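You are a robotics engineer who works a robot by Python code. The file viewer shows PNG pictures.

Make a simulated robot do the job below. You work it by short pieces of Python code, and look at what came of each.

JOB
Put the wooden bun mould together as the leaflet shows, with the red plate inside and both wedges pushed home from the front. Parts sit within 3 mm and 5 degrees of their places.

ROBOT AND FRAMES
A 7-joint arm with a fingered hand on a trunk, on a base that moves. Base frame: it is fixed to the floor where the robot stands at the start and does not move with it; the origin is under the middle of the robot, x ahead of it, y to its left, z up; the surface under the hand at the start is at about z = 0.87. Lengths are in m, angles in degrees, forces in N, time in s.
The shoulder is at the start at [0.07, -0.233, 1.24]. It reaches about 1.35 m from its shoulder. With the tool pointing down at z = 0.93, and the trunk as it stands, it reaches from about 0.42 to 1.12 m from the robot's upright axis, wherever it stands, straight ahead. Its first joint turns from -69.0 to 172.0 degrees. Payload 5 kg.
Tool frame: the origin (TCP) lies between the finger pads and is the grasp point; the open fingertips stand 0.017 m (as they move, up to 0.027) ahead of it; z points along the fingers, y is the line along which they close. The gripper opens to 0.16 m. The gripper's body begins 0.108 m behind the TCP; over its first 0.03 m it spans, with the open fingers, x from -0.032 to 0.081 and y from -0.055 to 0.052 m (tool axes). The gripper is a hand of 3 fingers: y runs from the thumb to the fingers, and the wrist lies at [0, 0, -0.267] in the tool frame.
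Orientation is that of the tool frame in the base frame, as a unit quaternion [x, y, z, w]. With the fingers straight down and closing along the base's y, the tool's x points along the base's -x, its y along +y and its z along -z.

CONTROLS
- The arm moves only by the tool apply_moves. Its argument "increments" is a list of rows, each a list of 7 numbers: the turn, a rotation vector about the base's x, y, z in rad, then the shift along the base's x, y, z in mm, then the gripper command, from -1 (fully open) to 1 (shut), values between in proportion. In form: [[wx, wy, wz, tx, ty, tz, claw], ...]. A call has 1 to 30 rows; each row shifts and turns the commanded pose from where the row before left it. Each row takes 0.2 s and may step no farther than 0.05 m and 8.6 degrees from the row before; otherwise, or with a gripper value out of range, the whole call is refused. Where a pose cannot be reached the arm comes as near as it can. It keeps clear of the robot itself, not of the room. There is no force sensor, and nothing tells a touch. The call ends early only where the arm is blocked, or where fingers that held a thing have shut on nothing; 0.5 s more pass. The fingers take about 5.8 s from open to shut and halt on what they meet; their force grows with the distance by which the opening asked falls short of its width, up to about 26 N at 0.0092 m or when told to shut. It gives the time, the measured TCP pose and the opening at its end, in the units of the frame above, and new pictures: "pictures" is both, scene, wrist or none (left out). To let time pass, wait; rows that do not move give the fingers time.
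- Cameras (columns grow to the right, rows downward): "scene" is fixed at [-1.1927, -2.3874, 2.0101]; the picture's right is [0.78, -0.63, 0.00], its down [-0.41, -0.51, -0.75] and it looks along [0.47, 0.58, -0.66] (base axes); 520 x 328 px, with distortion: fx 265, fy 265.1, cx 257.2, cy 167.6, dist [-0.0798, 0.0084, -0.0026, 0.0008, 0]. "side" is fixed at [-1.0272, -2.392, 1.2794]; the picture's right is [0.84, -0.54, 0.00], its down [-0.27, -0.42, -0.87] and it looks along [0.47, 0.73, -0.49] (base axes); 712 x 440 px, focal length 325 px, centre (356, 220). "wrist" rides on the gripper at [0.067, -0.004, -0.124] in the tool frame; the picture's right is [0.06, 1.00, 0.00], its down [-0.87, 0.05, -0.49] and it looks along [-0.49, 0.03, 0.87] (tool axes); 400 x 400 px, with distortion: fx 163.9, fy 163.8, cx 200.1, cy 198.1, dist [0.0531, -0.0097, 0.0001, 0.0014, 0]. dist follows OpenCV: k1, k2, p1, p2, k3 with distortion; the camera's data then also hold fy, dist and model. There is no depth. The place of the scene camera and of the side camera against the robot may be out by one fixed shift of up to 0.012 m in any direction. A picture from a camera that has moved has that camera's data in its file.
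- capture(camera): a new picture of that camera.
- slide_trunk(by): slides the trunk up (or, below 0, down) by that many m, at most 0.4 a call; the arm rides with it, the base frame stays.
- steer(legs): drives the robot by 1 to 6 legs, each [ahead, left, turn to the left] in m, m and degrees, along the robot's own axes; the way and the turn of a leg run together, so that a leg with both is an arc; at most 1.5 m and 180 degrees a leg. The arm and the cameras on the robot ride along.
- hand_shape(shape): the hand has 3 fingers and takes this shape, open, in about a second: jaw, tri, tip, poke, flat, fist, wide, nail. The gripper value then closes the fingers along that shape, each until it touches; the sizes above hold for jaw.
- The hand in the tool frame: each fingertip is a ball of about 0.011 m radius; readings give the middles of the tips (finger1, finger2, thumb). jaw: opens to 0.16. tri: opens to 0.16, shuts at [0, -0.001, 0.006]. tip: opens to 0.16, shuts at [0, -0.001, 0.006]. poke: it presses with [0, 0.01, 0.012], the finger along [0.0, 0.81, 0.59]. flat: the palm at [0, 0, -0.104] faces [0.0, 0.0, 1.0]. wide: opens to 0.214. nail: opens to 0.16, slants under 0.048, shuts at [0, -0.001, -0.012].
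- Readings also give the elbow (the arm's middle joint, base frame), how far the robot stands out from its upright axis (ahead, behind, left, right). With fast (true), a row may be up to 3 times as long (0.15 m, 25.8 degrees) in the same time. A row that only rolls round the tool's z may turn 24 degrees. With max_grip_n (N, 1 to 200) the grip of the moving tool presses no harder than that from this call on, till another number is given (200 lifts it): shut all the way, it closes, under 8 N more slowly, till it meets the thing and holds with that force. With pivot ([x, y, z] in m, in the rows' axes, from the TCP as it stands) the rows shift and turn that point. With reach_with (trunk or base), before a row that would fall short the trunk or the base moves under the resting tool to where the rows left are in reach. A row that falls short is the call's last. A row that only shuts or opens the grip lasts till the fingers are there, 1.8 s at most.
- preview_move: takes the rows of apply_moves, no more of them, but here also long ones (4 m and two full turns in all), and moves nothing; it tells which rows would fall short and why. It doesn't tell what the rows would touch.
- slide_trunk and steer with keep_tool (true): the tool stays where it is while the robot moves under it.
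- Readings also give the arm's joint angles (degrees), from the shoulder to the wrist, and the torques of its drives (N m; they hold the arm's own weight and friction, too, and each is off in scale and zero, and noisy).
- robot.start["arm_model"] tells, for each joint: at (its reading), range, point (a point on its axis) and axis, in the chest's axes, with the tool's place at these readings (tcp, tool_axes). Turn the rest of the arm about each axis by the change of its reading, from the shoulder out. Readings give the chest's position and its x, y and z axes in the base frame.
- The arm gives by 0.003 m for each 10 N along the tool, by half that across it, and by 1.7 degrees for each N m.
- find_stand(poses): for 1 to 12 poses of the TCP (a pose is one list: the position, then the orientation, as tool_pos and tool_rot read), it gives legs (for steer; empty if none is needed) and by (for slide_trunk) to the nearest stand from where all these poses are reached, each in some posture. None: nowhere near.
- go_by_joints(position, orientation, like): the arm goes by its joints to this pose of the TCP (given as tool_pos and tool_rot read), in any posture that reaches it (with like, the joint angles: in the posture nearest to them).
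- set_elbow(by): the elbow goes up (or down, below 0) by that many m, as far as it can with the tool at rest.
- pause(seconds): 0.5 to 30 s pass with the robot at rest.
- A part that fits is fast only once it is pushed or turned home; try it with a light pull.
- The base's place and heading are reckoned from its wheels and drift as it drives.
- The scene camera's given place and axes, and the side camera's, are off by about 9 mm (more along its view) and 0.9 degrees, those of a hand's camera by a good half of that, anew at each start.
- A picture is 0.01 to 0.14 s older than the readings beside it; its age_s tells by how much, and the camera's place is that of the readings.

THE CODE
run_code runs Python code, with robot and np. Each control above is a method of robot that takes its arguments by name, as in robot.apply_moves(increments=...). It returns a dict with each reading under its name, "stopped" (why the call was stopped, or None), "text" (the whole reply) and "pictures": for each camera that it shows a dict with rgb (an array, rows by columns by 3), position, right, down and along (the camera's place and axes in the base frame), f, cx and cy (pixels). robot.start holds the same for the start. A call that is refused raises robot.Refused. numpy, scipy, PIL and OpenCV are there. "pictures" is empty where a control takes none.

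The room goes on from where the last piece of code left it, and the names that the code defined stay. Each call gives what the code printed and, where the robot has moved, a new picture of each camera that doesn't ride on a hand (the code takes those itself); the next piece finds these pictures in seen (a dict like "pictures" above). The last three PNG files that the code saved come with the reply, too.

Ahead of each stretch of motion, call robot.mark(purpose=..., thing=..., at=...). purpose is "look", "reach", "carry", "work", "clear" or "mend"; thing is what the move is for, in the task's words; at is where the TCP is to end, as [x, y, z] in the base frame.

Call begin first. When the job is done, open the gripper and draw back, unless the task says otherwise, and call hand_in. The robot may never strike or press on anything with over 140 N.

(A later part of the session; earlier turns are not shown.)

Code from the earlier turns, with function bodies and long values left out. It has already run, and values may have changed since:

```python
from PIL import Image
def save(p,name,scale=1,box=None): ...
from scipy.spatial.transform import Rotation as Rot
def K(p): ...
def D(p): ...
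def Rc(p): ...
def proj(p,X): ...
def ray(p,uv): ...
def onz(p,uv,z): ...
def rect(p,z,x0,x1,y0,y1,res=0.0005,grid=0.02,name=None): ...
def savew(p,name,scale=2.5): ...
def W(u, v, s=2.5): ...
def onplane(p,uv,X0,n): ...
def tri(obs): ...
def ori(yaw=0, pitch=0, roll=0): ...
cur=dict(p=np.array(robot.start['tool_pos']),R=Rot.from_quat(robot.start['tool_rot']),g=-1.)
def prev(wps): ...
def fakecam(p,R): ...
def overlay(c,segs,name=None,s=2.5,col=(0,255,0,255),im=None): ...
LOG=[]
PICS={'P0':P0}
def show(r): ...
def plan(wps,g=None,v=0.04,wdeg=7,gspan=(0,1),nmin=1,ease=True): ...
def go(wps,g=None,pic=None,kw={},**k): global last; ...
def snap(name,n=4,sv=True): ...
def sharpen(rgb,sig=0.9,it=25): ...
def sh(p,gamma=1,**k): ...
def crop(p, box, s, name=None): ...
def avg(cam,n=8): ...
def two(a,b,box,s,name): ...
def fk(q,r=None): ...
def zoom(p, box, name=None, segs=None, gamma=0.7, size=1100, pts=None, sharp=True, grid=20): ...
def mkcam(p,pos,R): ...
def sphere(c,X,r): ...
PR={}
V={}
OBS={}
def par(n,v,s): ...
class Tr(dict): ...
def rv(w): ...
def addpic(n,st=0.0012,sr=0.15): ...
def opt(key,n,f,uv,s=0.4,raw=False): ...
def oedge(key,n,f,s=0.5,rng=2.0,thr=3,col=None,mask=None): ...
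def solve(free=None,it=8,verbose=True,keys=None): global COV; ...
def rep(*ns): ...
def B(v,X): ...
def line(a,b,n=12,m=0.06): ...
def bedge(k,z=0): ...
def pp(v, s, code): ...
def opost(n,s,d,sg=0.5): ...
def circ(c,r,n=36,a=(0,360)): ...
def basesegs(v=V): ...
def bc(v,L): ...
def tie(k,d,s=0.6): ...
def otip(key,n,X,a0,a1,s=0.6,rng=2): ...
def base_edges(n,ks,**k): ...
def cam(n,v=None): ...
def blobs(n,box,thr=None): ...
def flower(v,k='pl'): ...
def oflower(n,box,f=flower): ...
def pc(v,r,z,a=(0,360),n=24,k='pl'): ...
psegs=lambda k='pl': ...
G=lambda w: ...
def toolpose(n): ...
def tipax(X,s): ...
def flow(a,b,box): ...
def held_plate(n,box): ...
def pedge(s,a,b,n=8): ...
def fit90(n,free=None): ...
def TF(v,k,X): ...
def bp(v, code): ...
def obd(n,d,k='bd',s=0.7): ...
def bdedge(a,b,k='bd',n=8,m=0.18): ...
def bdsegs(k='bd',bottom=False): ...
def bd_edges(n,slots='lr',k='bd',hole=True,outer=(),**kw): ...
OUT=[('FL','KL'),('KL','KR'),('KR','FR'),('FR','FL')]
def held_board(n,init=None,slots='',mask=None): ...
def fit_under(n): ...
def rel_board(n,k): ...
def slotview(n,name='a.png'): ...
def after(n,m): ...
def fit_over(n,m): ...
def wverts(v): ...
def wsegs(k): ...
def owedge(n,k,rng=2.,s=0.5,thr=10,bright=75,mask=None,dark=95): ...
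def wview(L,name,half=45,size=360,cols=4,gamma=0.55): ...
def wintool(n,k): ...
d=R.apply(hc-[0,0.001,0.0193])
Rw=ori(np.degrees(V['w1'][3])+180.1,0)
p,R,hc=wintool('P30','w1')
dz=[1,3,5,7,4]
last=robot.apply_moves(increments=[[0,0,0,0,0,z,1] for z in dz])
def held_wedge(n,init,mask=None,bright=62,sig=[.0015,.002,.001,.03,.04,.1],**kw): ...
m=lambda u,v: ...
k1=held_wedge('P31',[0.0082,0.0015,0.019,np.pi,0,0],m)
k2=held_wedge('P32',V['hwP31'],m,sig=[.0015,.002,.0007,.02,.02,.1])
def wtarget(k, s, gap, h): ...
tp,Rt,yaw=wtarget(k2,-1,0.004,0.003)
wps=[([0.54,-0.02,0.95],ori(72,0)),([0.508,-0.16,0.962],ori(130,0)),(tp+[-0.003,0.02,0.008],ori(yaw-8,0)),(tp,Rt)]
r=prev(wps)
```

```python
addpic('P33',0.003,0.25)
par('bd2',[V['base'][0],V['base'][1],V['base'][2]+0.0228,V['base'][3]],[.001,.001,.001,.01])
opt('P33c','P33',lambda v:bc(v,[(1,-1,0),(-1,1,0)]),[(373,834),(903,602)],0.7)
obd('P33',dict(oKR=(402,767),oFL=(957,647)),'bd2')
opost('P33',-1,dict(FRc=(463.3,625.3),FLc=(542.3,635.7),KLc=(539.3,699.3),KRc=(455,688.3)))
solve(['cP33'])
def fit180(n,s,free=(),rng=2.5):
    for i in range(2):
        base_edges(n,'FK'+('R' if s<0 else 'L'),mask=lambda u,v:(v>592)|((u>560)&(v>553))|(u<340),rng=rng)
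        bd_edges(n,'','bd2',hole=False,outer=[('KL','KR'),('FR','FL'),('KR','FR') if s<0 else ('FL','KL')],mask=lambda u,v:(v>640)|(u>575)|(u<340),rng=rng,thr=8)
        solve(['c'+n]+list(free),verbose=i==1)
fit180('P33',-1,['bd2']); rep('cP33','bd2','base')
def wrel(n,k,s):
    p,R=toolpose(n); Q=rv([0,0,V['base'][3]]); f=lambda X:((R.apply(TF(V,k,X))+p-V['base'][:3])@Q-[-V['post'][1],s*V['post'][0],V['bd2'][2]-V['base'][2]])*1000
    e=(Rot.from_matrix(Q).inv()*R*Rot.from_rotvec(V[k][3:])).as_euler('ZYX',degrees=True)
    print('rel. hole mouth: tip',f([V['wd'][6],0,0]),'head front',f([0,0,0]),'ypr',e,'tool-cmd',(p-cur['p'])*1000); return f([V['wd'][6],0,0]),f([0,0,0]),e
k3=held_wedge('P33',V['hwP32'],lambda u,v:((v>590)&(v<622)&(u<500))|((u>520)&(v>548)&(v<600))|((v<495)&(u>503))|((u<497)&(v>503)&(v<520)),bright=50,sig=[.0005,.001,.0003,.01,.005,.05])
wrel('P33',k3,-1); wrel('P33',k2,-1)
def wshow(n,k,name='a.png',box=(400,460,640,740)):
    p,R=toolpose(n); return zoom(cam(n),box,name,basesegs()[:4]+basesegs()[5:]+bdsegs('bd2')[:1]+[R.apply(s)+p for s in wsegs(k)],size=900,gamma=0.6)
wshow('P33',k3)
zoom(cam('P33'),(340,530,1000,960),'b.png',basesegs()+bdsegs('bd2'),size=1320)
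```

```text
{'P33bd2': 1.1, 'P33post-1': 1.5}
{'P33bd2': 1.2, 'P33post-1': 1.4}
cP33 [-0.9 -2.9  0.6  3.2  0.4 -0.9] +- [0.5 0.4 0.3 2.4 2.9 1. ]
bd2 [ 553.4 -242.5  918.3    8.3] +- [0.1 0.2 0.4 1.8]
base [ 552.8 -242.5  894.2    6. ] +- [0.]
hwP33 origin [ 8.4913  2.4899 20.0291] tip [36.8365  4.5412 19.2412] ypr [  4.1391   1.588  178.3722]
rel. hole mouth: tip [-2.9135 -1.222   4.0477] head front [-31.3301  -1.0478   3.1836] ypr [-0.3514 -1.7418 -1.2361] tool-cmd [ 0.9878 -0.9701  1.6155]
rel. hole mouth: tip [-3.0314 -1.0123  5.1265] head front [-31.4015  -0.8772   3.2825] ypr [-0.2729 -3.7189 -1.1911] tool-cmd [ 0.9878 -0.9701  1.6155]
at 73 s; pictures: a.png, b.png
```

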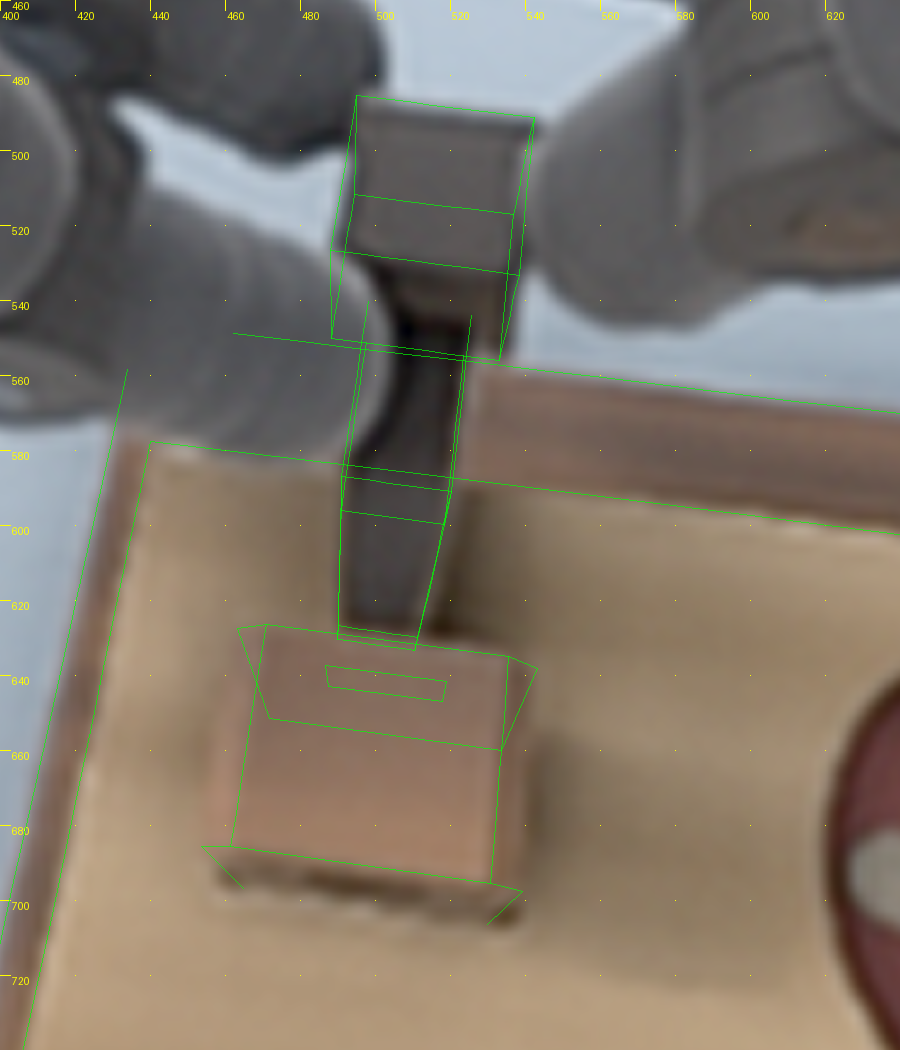

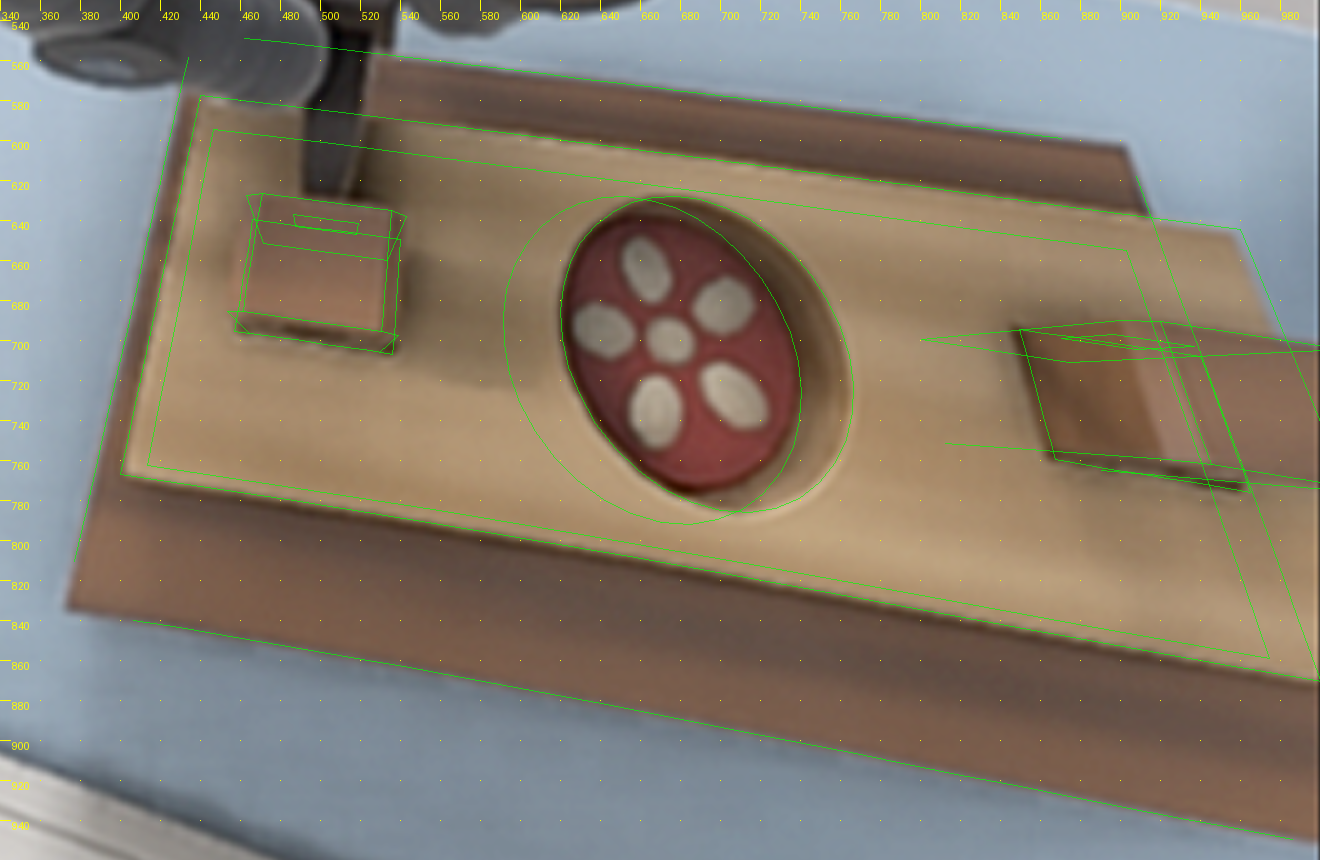

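```python
for k in list(OBS):
    if any(k.startswith(f'P{i}') for i in (20,21,23,24,25,26,27)) and not k.endswith('w1'): OBS.pop(k)
    elif k.startswith('P28@') or k.startswith('P22@hbP22o'): OBS.pop(k)
addpic('P33',0.0015,0.15); V['cP33']=np.array([-0.0009,-0.0029,0.0006,0.0032,0,-0.001])
par('pl2',[V['base'][0],V['base'][1],V['base'][2]+0.0085,np.radians(-90)],[.003,.003,.004,.1])
PR['bd2']=(PR['bd2'][0],np.array([.002,.002,.004,.02]))
oflower('P33',(622,640,738,765),lambda v:flower(v,'pl2')); oflower('P17',(452,442,584,552),lambda v:flower(v,'pl2'))
for i in range(2):
    bd_edges('P28','','bd2',hole=True,outer=OUT,mask=lambda u,v:((v<385)&((u<495)|(u>555)))|(v>595)|((u>450)&(u<595)&(v>440)),rng=2)
    bd_edges('P33','','bd2',hole=True,outer=OUT,mask=lambda u,v:((v>640)|(u>575))&~((u>900)&(v>685)&(v<790)),rng=2)
    bd_edges('P21@','l','hbP21',hole=True,rng=1.5); bd_edges('P21@','','hbP21',hole=False,outer=OUT,col=[1,0,-1],mask=lambda u,v:(v<425)|(v>595))
    for n in ('P5','P6','P9','P10','P15'):
        oedge(n+'bdbot',n,bdedge('oFRb','oKRb','bd',10,0.15),col=[1,0,-1],rng=2,mask=(lambda u,v:u>565) if n=='P15' else None)
        oedge(n+'bdtop',n,bdedge('oFR','oKR','bd',10,0.15),rng=2)
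    for k,(s,a,b) in enumerate([(1,'FLt','KLt'),(1,'FRc','KRc')]): oedge(f'P28p{k}','P28',pedge(s,a,b),rng=2,thr=2)
    oedge('P33p0','P33',pedge(1,'FRc','KRc'),rng=2,thr=2); oedge('P33p1','P33',pedge(1,'FRt','KRt'),rng=2,thr=2)
    solve(verbose=i==1)
rep('base','bdim','post','hole','bd','bd2','bddim','slot','pl','pl2','pdim','w1','het','her','cP33','cP28','cP15','cP19','cP29')
print('board top over base',(V['bd2'][2]-V['base'][2])*1000)
zoom(cam('P33'),(820,660,1000,800),'a.png',basesegs()[5:]+bdsegs('bd2'),size=900)
zoom(cam('P10'),(310,180,490,320),'b.png',bdsegs('bd'),size=900)
```

```text
P33 6
P17 6
{'P2post1': 1.6, 'P2post-1': 1.4, 'P0post-1': 1.0, 'P3c': 1.1, 'f2_5': 1.2, 'P15p2': 1.0, 'P15p5': 1.3, 'P15p6': 1.6, 'P16p1': 0.9, 'P16p2': 1.2, 'P17p2': 1.2, 'P4bd': 1.6, 'P22@hbP22h': 1.0, 'P33post-1': 1.4, 'P33fl': 3.1, 'P21@hbP21lFR': 1.1, 'P21@hbP21h': 1.0, 'P6bdtop': 1.2}
base [ 553.  -242.3  894.5    7.7] +- [0.4 0.4 0.5 1.9]
bdim [49.5 94.4 22.5] +- [0.1 0.2 0.6]
post [59.9  7.9 11.9 44.7  2.5  2.9] +- [0.2 0.  0.1 0.2 0.1 0.1]
hole [ 5.2 22.4 31.9] +- [0.2 0.6 0.6]
bd [ 584.8  174.2  897.1 -141.2] +- [0.7 0.9 0.6 2.8]
bd2 [ 553.3 -241.8  916.9    9.9] +- [0.4 0.5 0.6 2.3]
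bddim [29.  85.9 20.6] +- [0.1 0.3 0.2]
slot [59.9  8.4 12.4 21.6] +- [0.2 0.1 0.1 0.1]
pl [ 559.   -36.4  889.7 1704.7] +- [0.4 0.5 0.6 5.4]
pl2 [  552.7  -240.8   902.5 -1558.5] +- [0.4 0.5 0.8 6.4]
pdim [11.5 19.7 25.   0.   7.  14.1] +- [0.1 0.4 0.1 0.5 0.8 0.4]
w1 [  551.4    42.8   875.6 -2383.6] +- [0.5 0.6 0.5 5.7]
het [ 5.1 -1.8  4.3] +- [0.3 0.3 0.5]
her [ 5.  11.3  5.5] +- [1.1 1.3 1.6]
cP33 [-0.8 -2.2  0.7  1.5  0.1 -0.5] +- [0.6 0.6 0.4 1.8 2.  1.2]
cP28 [ 0.6  0.5 -0.5  0.8  1.1  0.9] +- [0.5 0.5 0.3 1.7 2.1 1.3]
cP15 [0.4 1.2 0.1 0.2 1.6 1.8] +- [0.4 0.4 0.3 1.  1.5 0.9]
cP19 [-1.2  0.   0.7 -2.2  1.   1.4] +- [0.7 0.8 0.6 2.1 2.5 2.1]
cP29 [0. 0. 0. 0. 0. 0.] +- [1.2 1.2 1.2 2.6 2.6 2.6]
board top over base 22.384622028130742
at 73 s; pictures: a.png, b.png
```

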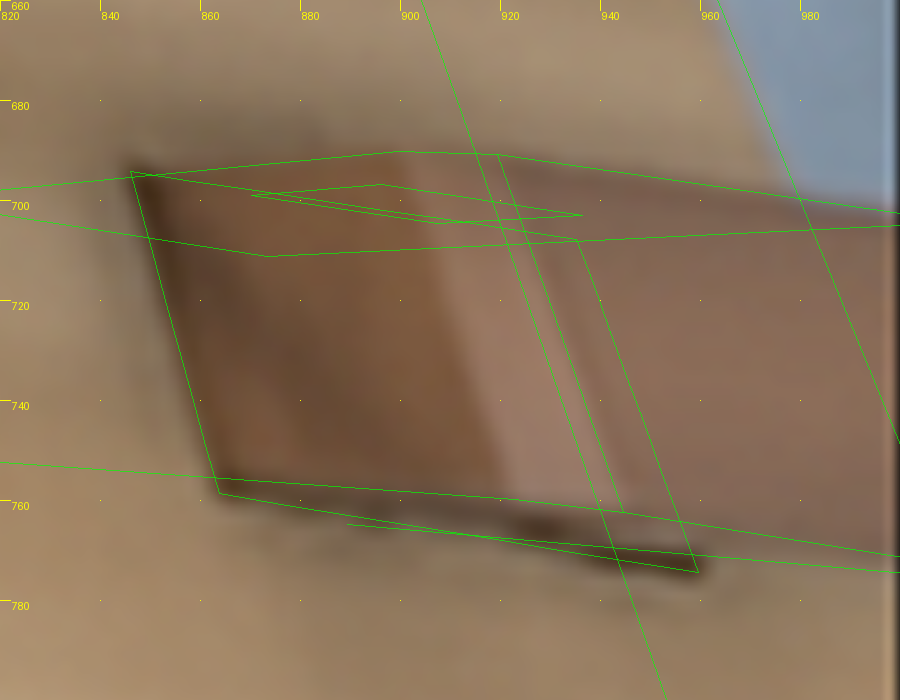

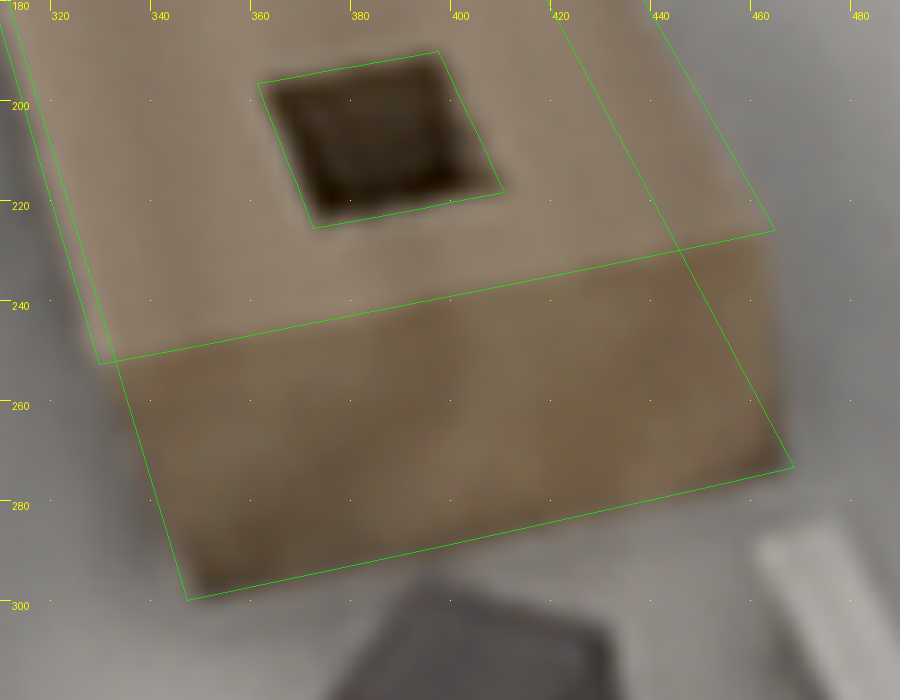

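```python
OBS.pop('P33fl')
mw=lambda u,v:((v>590)&(v<622)&(u<500))|((u>520)&(v>548)&(v<600))|((v<495)&(u>503))|((u<497)&(v>503)&(v<520))
k3=held_wedge('P33',V['hwP33'],mw,bright=50,sig=[.0005,.001,.0003,.01,.005,.05])
t,h,e=wrel('P33',k3,-1)
d=np.array([-t[0]+3.0,-(t[1]+h[1])/2,-(min(h[2],t[2])-0.8)])/1000; print(d)
Rt=ori(yaw-e[0]*0.8,0)
go([(cur['p']+d*[0.3,1,0.85],Rt),(cur['p']+d,Rt)],v=0.002)
def look180(n,m,s,mask=None):
    snap(n,16,False); addpic(n,0.001,0.1); PR['c'+n]=(V['c'+m].copy(),PR['c'+n][1]); V['c'+n]=V['c'+m].copy()
    fit180(n,s)
    k=held_wedge(n,V['hw'+m],mask or mw,bright=50,sig=[.0007,.001,.0002,.01,.005,.05]); o=wrel(n,k,s); wshow(n,k); return o
t,h,e=look180('P34','P33',-1,lambda u,v:mw(u,v)&(v<603))
```

```text
hwP33 origin [ 8.1556  2.4733 19.9903] tip [36.6709  4.5731 19.2975] ypr [  4.2116   1.3881 178.3813]
rel. hole mouth: tip [-3.1854 -1.1704  5.5016] head front [-31.7746  -0.9236   4.7239] ypr [-0.4945 -1.558  -1.3228] tool-cmd [ 1.1294 -0.4971  1.6707]
[ 0.0062  0.001  -0.0039]
t 73.8 pos [0.5078, -0.3005, 0.9386] err mm [-2.6 -0.4  2.6] rot err [ 0.24 -0.22 -0.2 ] w 0.0125 stopped None
  tips [[0.0152, 0.0156, 0.0064], [-0.0147, 0.0171, 0.0048], [-0.0002, -0.0166, 0.0045]] elbow [0.242, -0.6086, 1.4434] q [121.7, 44.8, -127.7, 113.6, -68.2, 14.2, -120.4] tq [43.23, -13.99, 17.17, -6.0, 0.23, -0.02, 0.13]
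{}
hwP34 origin [ 8.1928  2.3308 19.9646] tip [36.6961  4.4296 18.8843] ypr [  4.2113   2.1646 178.6149]
rel. hole mouth: tip [2.3546 0.0337 2.2831] head front [-26.2224   0.098    1.1175] ypr [-0.1289 -2.3356 -1.1037] tool-cmd [ 0.4507 -0.6732  1.961 ]
at 74 s; pictures: scene, side, a.png
```

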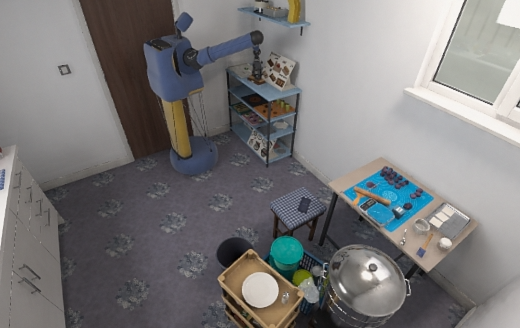

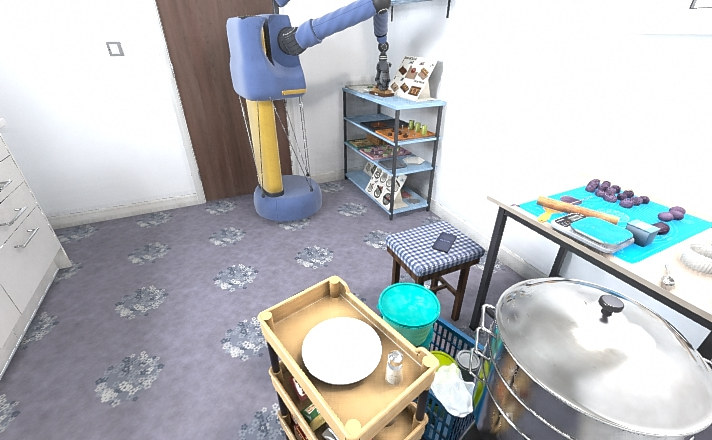

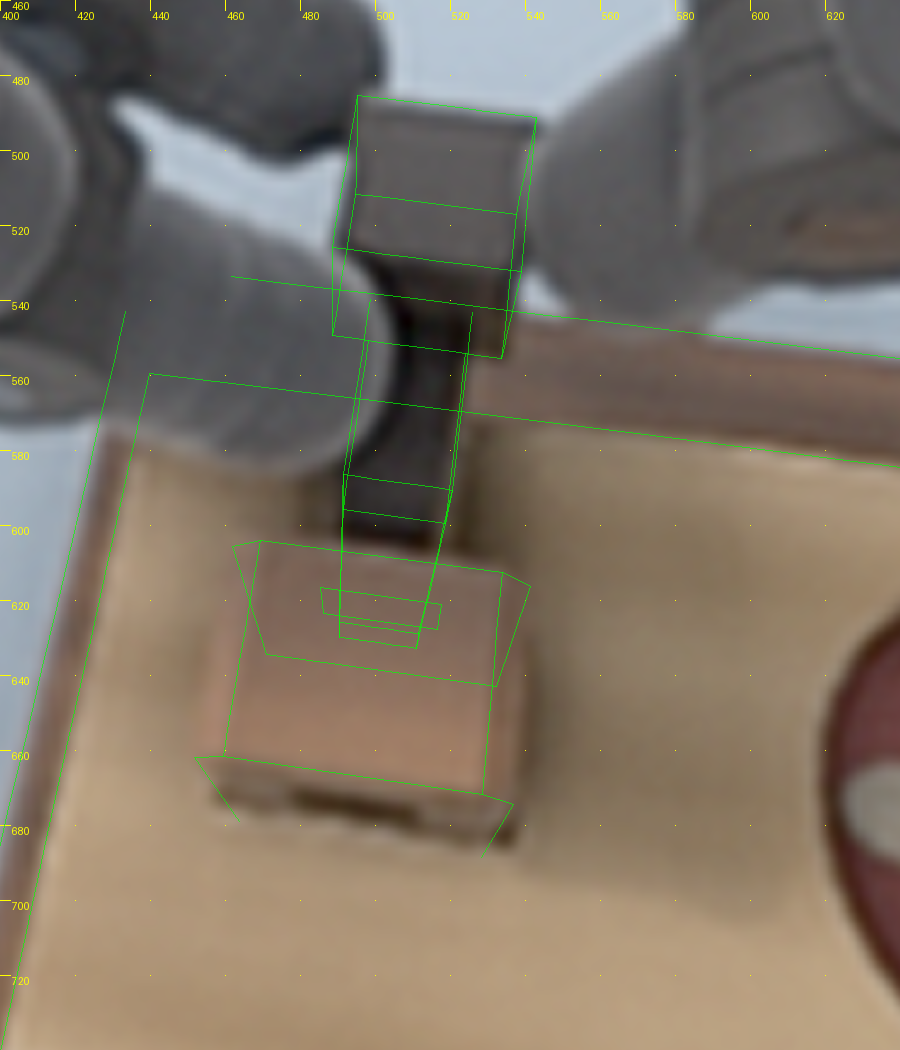

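```python
robot.mark(purpose='work',thing='first wedge',at=[float(x) for x in cur['p']+[0.008,0,-0.0013]])
go([(cur['p']+[0.003,0,-0.0011],Rt),(cur['p']+[0.0084,0,-0.0014],Rt)],v=0.002)
mh=lambda u,v:((u>520)&(v>548)&(v<575))|((v<495)&(u>503))|((u<497)&(v>503)&(v<520))
t,h,e=look180('P35','P34',-1,mh)
print(flow('P34','P35',(496,478,540,545)), V['cP35']*1000, V['cP34']*1000)
```

```text
t 75.2 pos [0.5178, -0.3006, 0.9376] err mm [-1.  -0.5  3. ] rot err [ 0.24 -0.22 -0.08] w 0.0126 stopped None
  tips [[0.0152, 0.0156, 0.0064], [-0.0158, 0.0159, 0.0063], [-0.0002, -0.0166, 0.0045]] elbow [0.2467, -0.6029, 1.4412] q [121.3, 44.2, -127.6, 112.4, -68.1, 14.5, -121.0] tq [42.2, -13.4, 16.07, -6.01, 0.28, -0.22, 0.21]
{}
hwP35 origin [ 7.871   2.1944 19.9417] tip [36.3695  4.2993 18.7509] ypr [  4.2242   2.3862 178.5951]
rel. hole mouth: tip [9.8123 0.9138 1.9394] head front [-18.7598   0.9526   0.6577] ypr [-0.0778 -2.5686 -1.2334] tool-cmd [-0.1676  0.1583  2.8742]
(array([ 0.76, -0.67]), 0.996) [-0.2221 -2.8569 -0.1131  1.3014 -2.5627 -1.0988] [-0.3742 -2.8886  0.4732  1.4985 -0.5165 -1.2119]
at 75 s; pictures: scene, side, a.png
```

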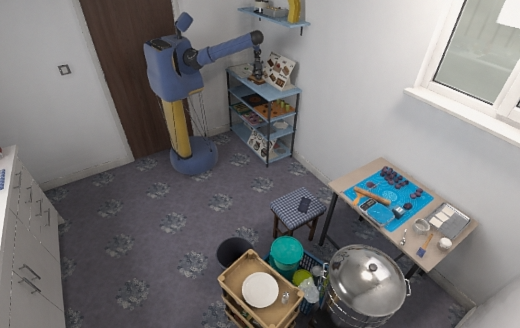

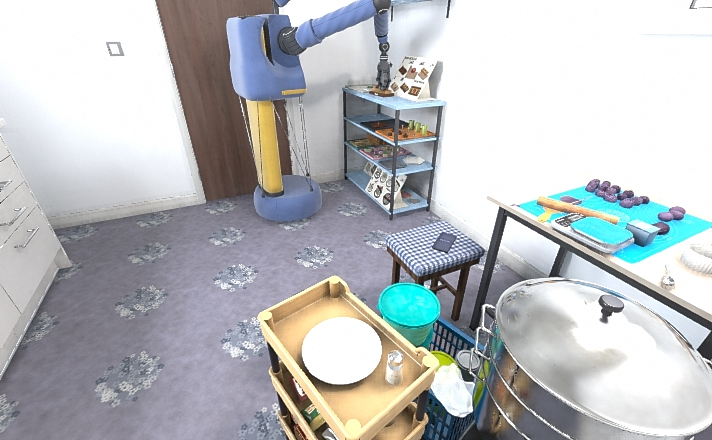

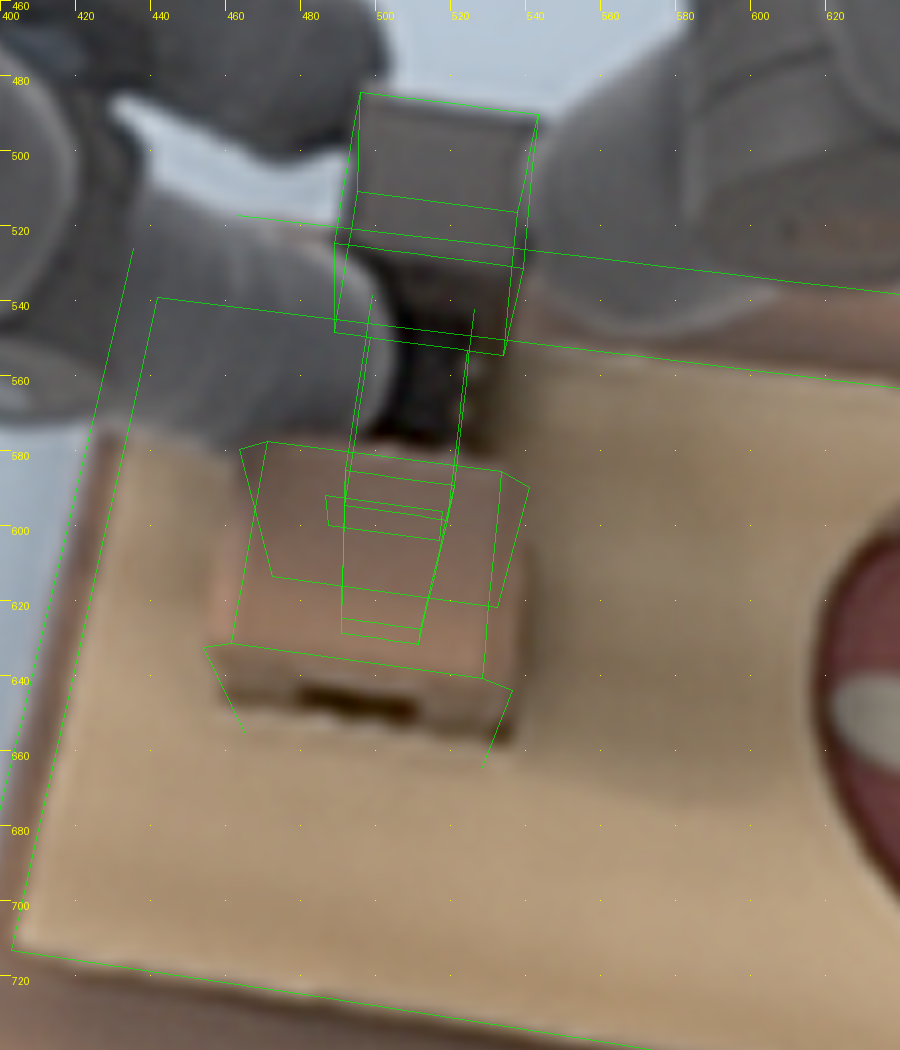

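```python
go([(cur['p'],Rt)],g=G(0.028)); snap('P36',8,False)
th=np.array([0,last['fingertips'][2][1],0.005])
off=np.array([0.0006,-0.0003,0.0017])  # tool minus command
def thumb_at(s,gap,h,R): # gap: head front to post
    X=B(V,[-V['post'][1]-gap-V['wd'][0]-0.011,s*V['post'][0],0.0224+h]); return X-R.apply(th)-off
t1=thumb_at(-1,0.0188+0.003,0.0125,Rt); c0=cur['p'].copy(); print(t1-c0)
zoom(PICS['P36'],(400,440,640,700),'b.png',size=800)
if last['width']>0.025:
    go([([t1[0]+0.005,c0[1]-0.002,c0[2]],Rt),([t1[0]-0.001,c0[1]-0.013,t1[2]+0.001],Rt),(t1,Rt)],v=0.007)
    snap('P37',16); 
    def look_base(n,m,s,yawk=180,sg=0.001):
        addpic(n,sg,0.1); PR['c'+n]=(V['c'+m].copy(),PR['c'+n][1]); V['c'+n]=V['c'+m].copy(); fit180(n,s)
        p,R=toolpose(n); print('cam offset',V['c'+n]*1000,'tool-cmd',(p-cur['p'])*1000)
        print('thumb rel hole',((R.apply(th)+p-V['base'][:3])@rv([0,0,V['base'][3]])-[-V['post'][1],s*V['post'][0],0.0224])*1000)
    look_base('P37','P35',-1)
    def wpose(s,gap): return np.r_[B(V,[-V['post'][1]-gap,s*V['post'][0],0.0224]),V['base'][3]]
    def wshow2(n,s,gap,name='a.png',box=(470,470,730,760)):
        V['tmpw']=wpose(s,gap); S=wsegs('tmpw'); V.pop('tmpw')
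        a=zoom(cam(n),box,None,None,size=760,gamma=0.55); b=zoom(cam(n),box,None,basesegs()[:4]+basesegs()[5:]+S,size=760,gamma=0.55); Image.fromarray(np.hstack([a,b])).save(name)
    wshow2('P37',-1,0.0188)
```

```text
t 76.4 pos [0.5178, -0.299, 0.9363] err mm [-1.   1.1  1.7] rot err [ 0.24 -0.33 -0.08] w 0.0291 stopped None
  tips [[0.0154, 0.027, 0.0061], [-0.0151, 0.0245, 0.0065], [0.0003, -0.0253, 0.0038]] elbow [0.2467, -0.6029, 1.4412] q [121.2, 44.3, -127.6, 112.4, -68.0, 14.3, -121.0] tq [45.33, -12.52, 17.19, -5.44, -0.09, 0.17, 0.15]
[-0.0208 -0.0274 -0.0019]
t 78.4 pos [0.4973, -0.3286, 0.9336] err mm [-0.7 -1.   0.9] rot err [ 0.36 -0.33 -0.08] w 0.0284 stopped None
  tips [[0.0148, 0.0232, 0.0054], [-0.0151, 0.0245, 0.0065], [0.0003, -0.0253, 0.0038]] elbow [0.2211, -0.6298, 1.4382] q [122.7, 47.7, -129.1, 114.8, -68.5, 13.5, -122.4] tq [42.08, -15.53, 17.32, -5.42, -0.13, 0.11, 0.19]
{}
cam offset [ 0.8985 -2.1633  0.432   1.9318 -2.0526 -0.2668] tool-cmd [ 0.9711 -0.5634  0.8398]
thumb rel hole [-48.5445  -0.2352  11.7569]
at 78 s; pictures: scene, side, b.png, P37.png, a.png
```

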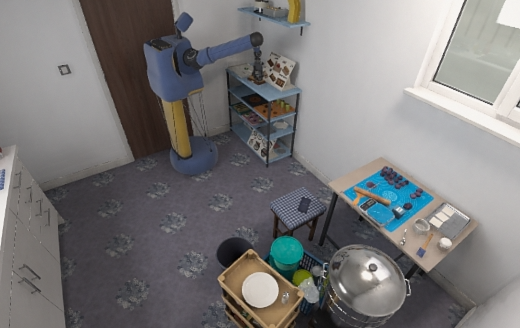

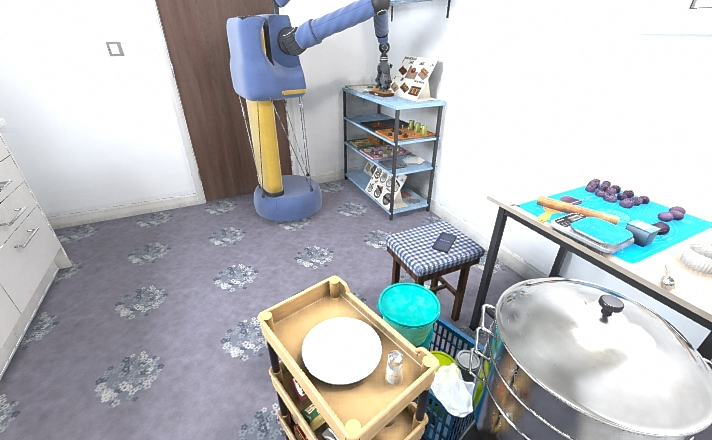

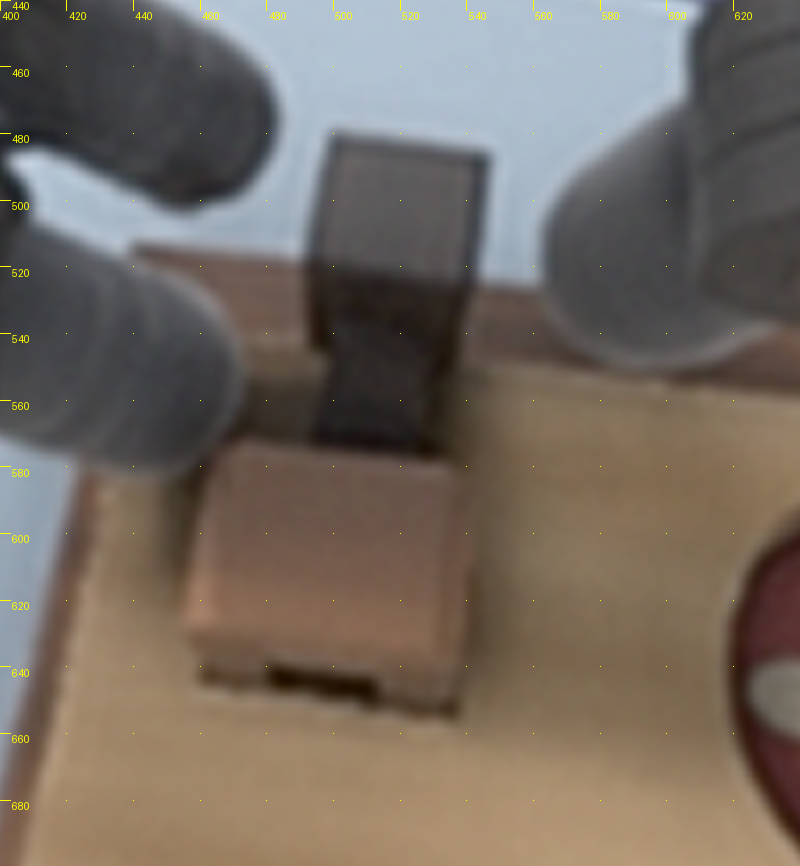

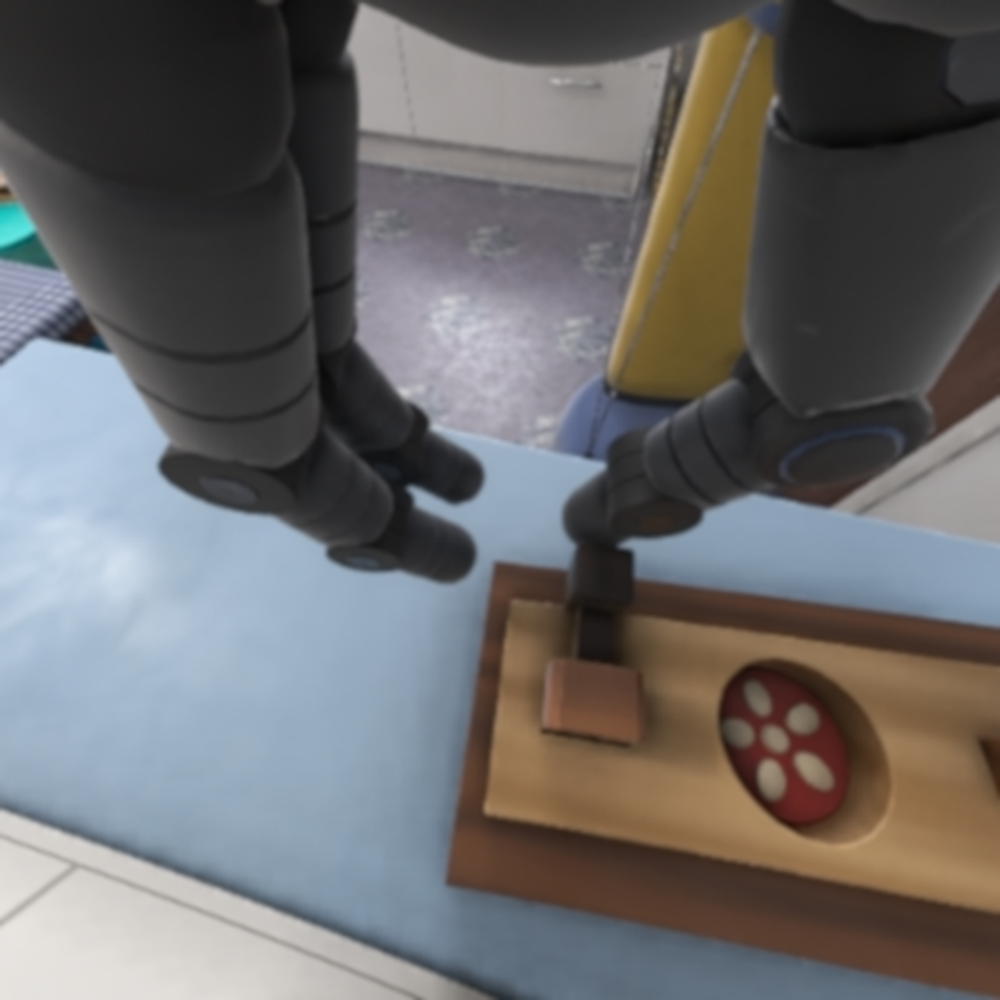

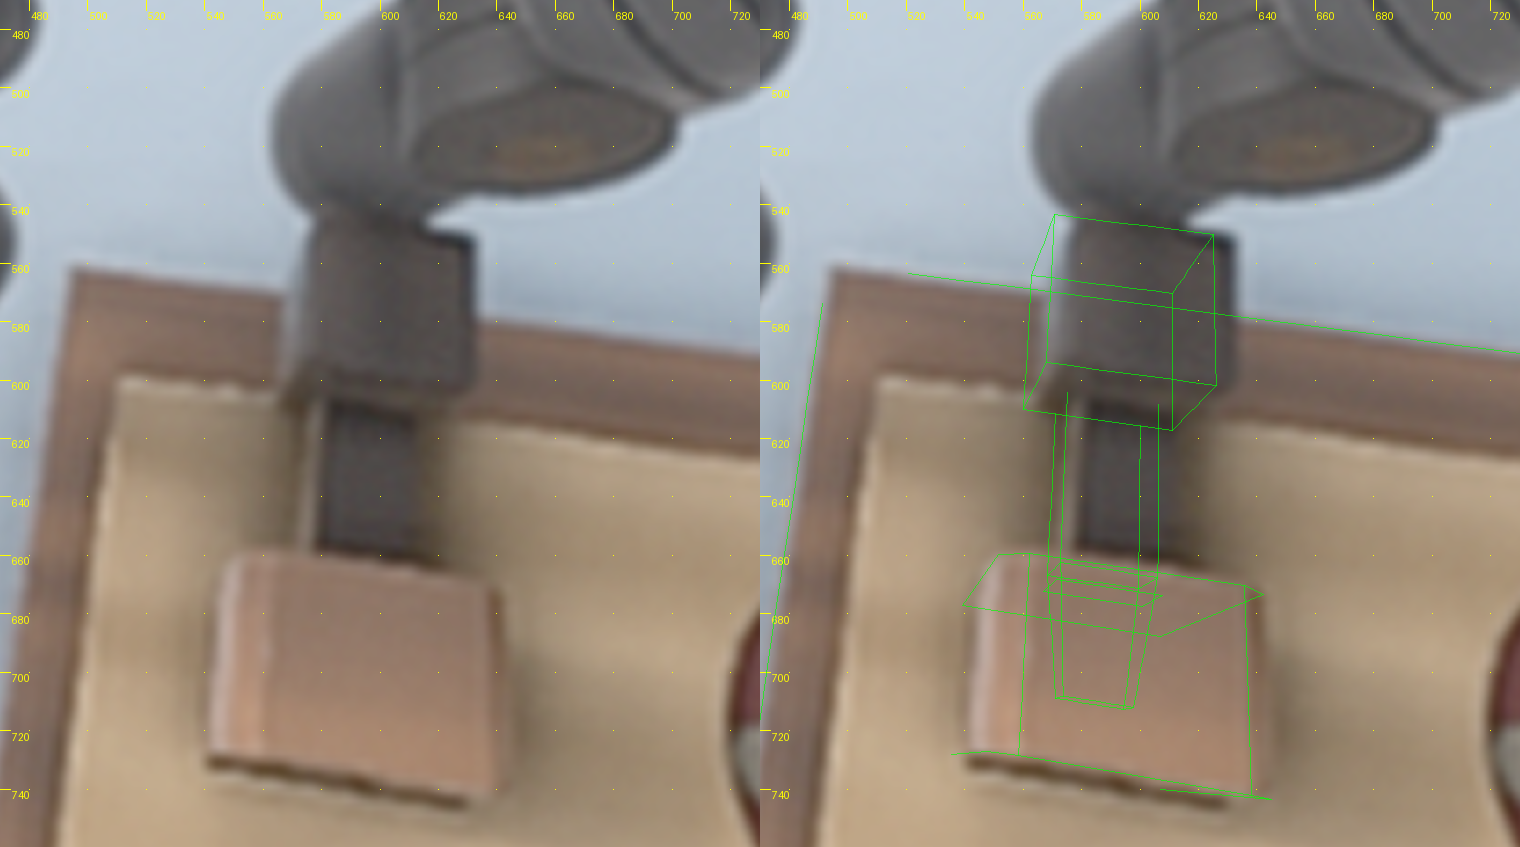

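```python
c0=cur['p'].copy()
robot.mark(purpose='work',thing='first wedge',at=[float(x) for x in c0+[0.022,0,0]])
go([(c0+[0.003,0.0006,0.0003],Rt),(c0+[0.0175,0.0006,0.0006],Rt)],v=0.003)
snap('P38',16,False); look_base('P38','P37',-1); wshow2('P38',-1,0.004)
for n in ('P37','P38'):
    rect(cam(n),0.875,0.44,0.66,-0.52,-0.14,0.0004,name=n+'r.png')
```

```text
t 80.6 pos [0.5146, -0.328, 0.9343] err mm [-0.9 -1.   1. ] rot err [ 0.24 -0.22 -0.08] w 0.0284 stopped None
  tips [[0.0148, 0.0232, 0.0054], [-0.0151, 0.0245, 0.0065], [0.0003, -0.0253, 0.0038]] elbow [0.2319, -0.6221, 1.4361] q [122.0, 46.5, -128.8, 112.3, -68.5, 14.1, -123.6] tq [43.48, -13.87, 17.25, -5.64, 0.05, 0.14, 0.15]
{}
cam offset [ 1.2918 -2.4708  0.0042  1.7941 -2.5238 -0.218 ] tool-cmd [ 1.034  -0.2793  0.67  ]
thumb rel hole [-30.9709   0.5162  12.2011]
at 81 s; pictures: scene, side, a.png, P37r.png, P38r.png
```

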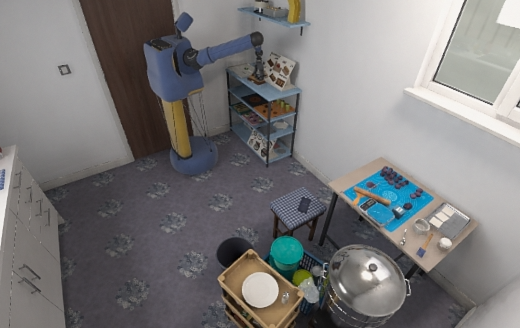

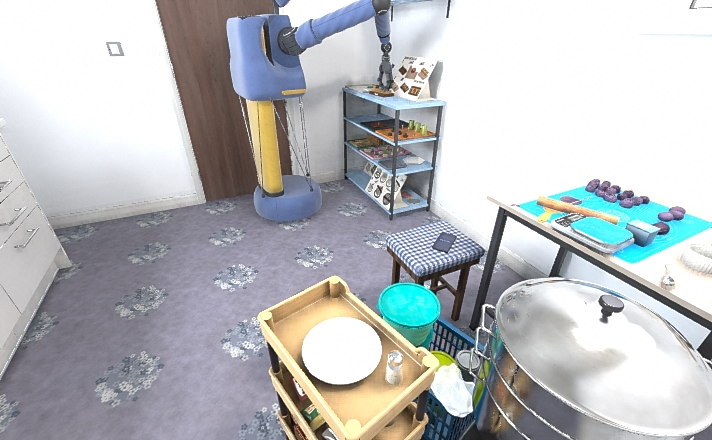

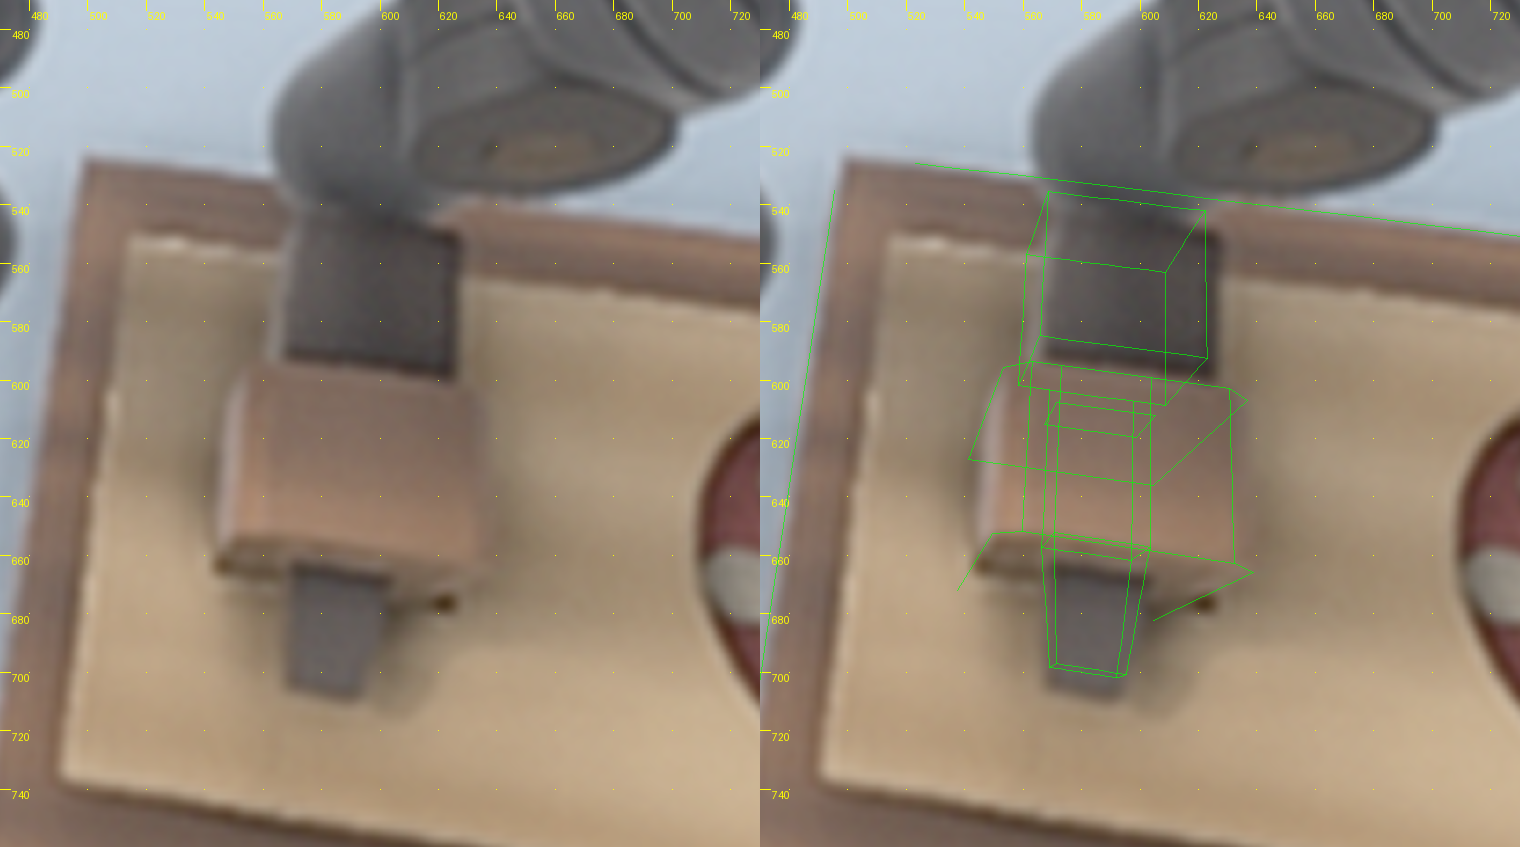

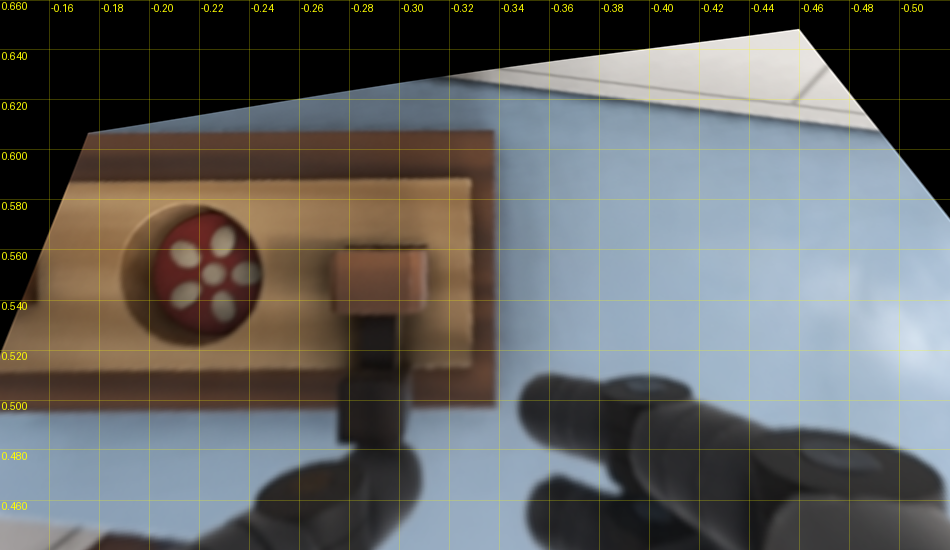

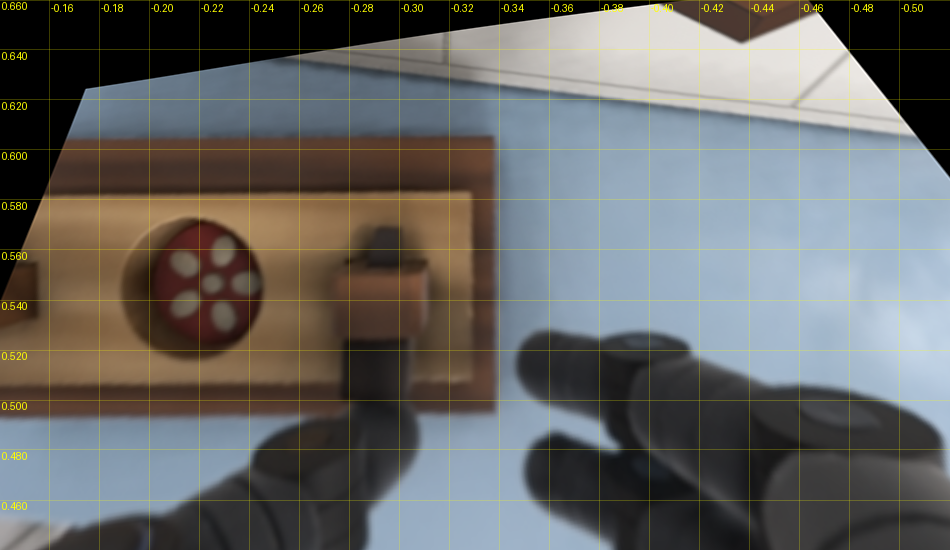

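```python
go([(cur['p']+[0.0035,0,0],Rt)],v=0.002)
snap('P39',16,False); look_base('P39','P38',-1); wshow2('P39',-1,0.0)
def flows(a,b):
    print('tip',flow(a,b,(562,680,605,720)),'post',flow(a,b,(540,620,570,675)),'base corner',flow(a,b,(440,770,520,850)),'leaflet',flow(a,b,(20,780,160,900)),'head',flow(a,b,(605,540,640,580)))
flows('P38','P39')
def force(r,r0):
    pts,ax,T=fk(r['joint angles'],r); X=pts[-1]+Rot.from_quat(r['tool_rot']).apply(th)
    J=np.cross(ax,X-pts[:7]); s=np.array([0.8,0.6,0.5,0.4,0.07,0.07,0.04]); dt=np.array(r['joint torques'])-np.array(r0['joint torques'])
    return np.linalg.lstsq(J/s[:,None],dt/s,rcond=None)[0]
print('force',force(last,LOG[-3][1]),force(LOG[-2][1],LOG[-3][1])); free0=LOG[-3][1]
```

```text
t 81.7 pos [0.5178, -0.3276, 0.9354] err mm [-1.2 -0.6  2.1] rot err [ 0.24 -0.22 -0.08] w 0.0272 stopped None
  tips [[0.0148, 0.0232, 0.0054], [-0.0151, 0.0245, 0.0065], [-0.0002, -0.0257, 0.0043]] elbow [0.2325, -0.6195, 1.4364] q [121.9, 46.4, -128.7, 111.9, -68.5, 14.3, -123.9] tq [43.32, -15.28, 18.06, -6.64, 0.59, -0.46, 0.24]
{}
cam offset [-0.1813 -2.5379  0.464   2.0083 -2.9858 -1.5464] tool-cmd [-0.2467 -0.7248  1.4312]
thumb rel hole [-28.7723   0.0511  12.9558]
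tip (array([ 4.02, -4.75]), 0.994) post (array([ 1.33, -7.42]), 0.984) base corner (array([ 2.63, -8.76]), 0.998) leaflet (array([  7.46, -10.71]), 0.986) head (array([-2.07, -3.98]), 0.967)
force [ 2.8145  0.7452 -0.0514] [0.1447 0.3088 0.8078]
at 82 s; pictures: scene, side, a.png
```

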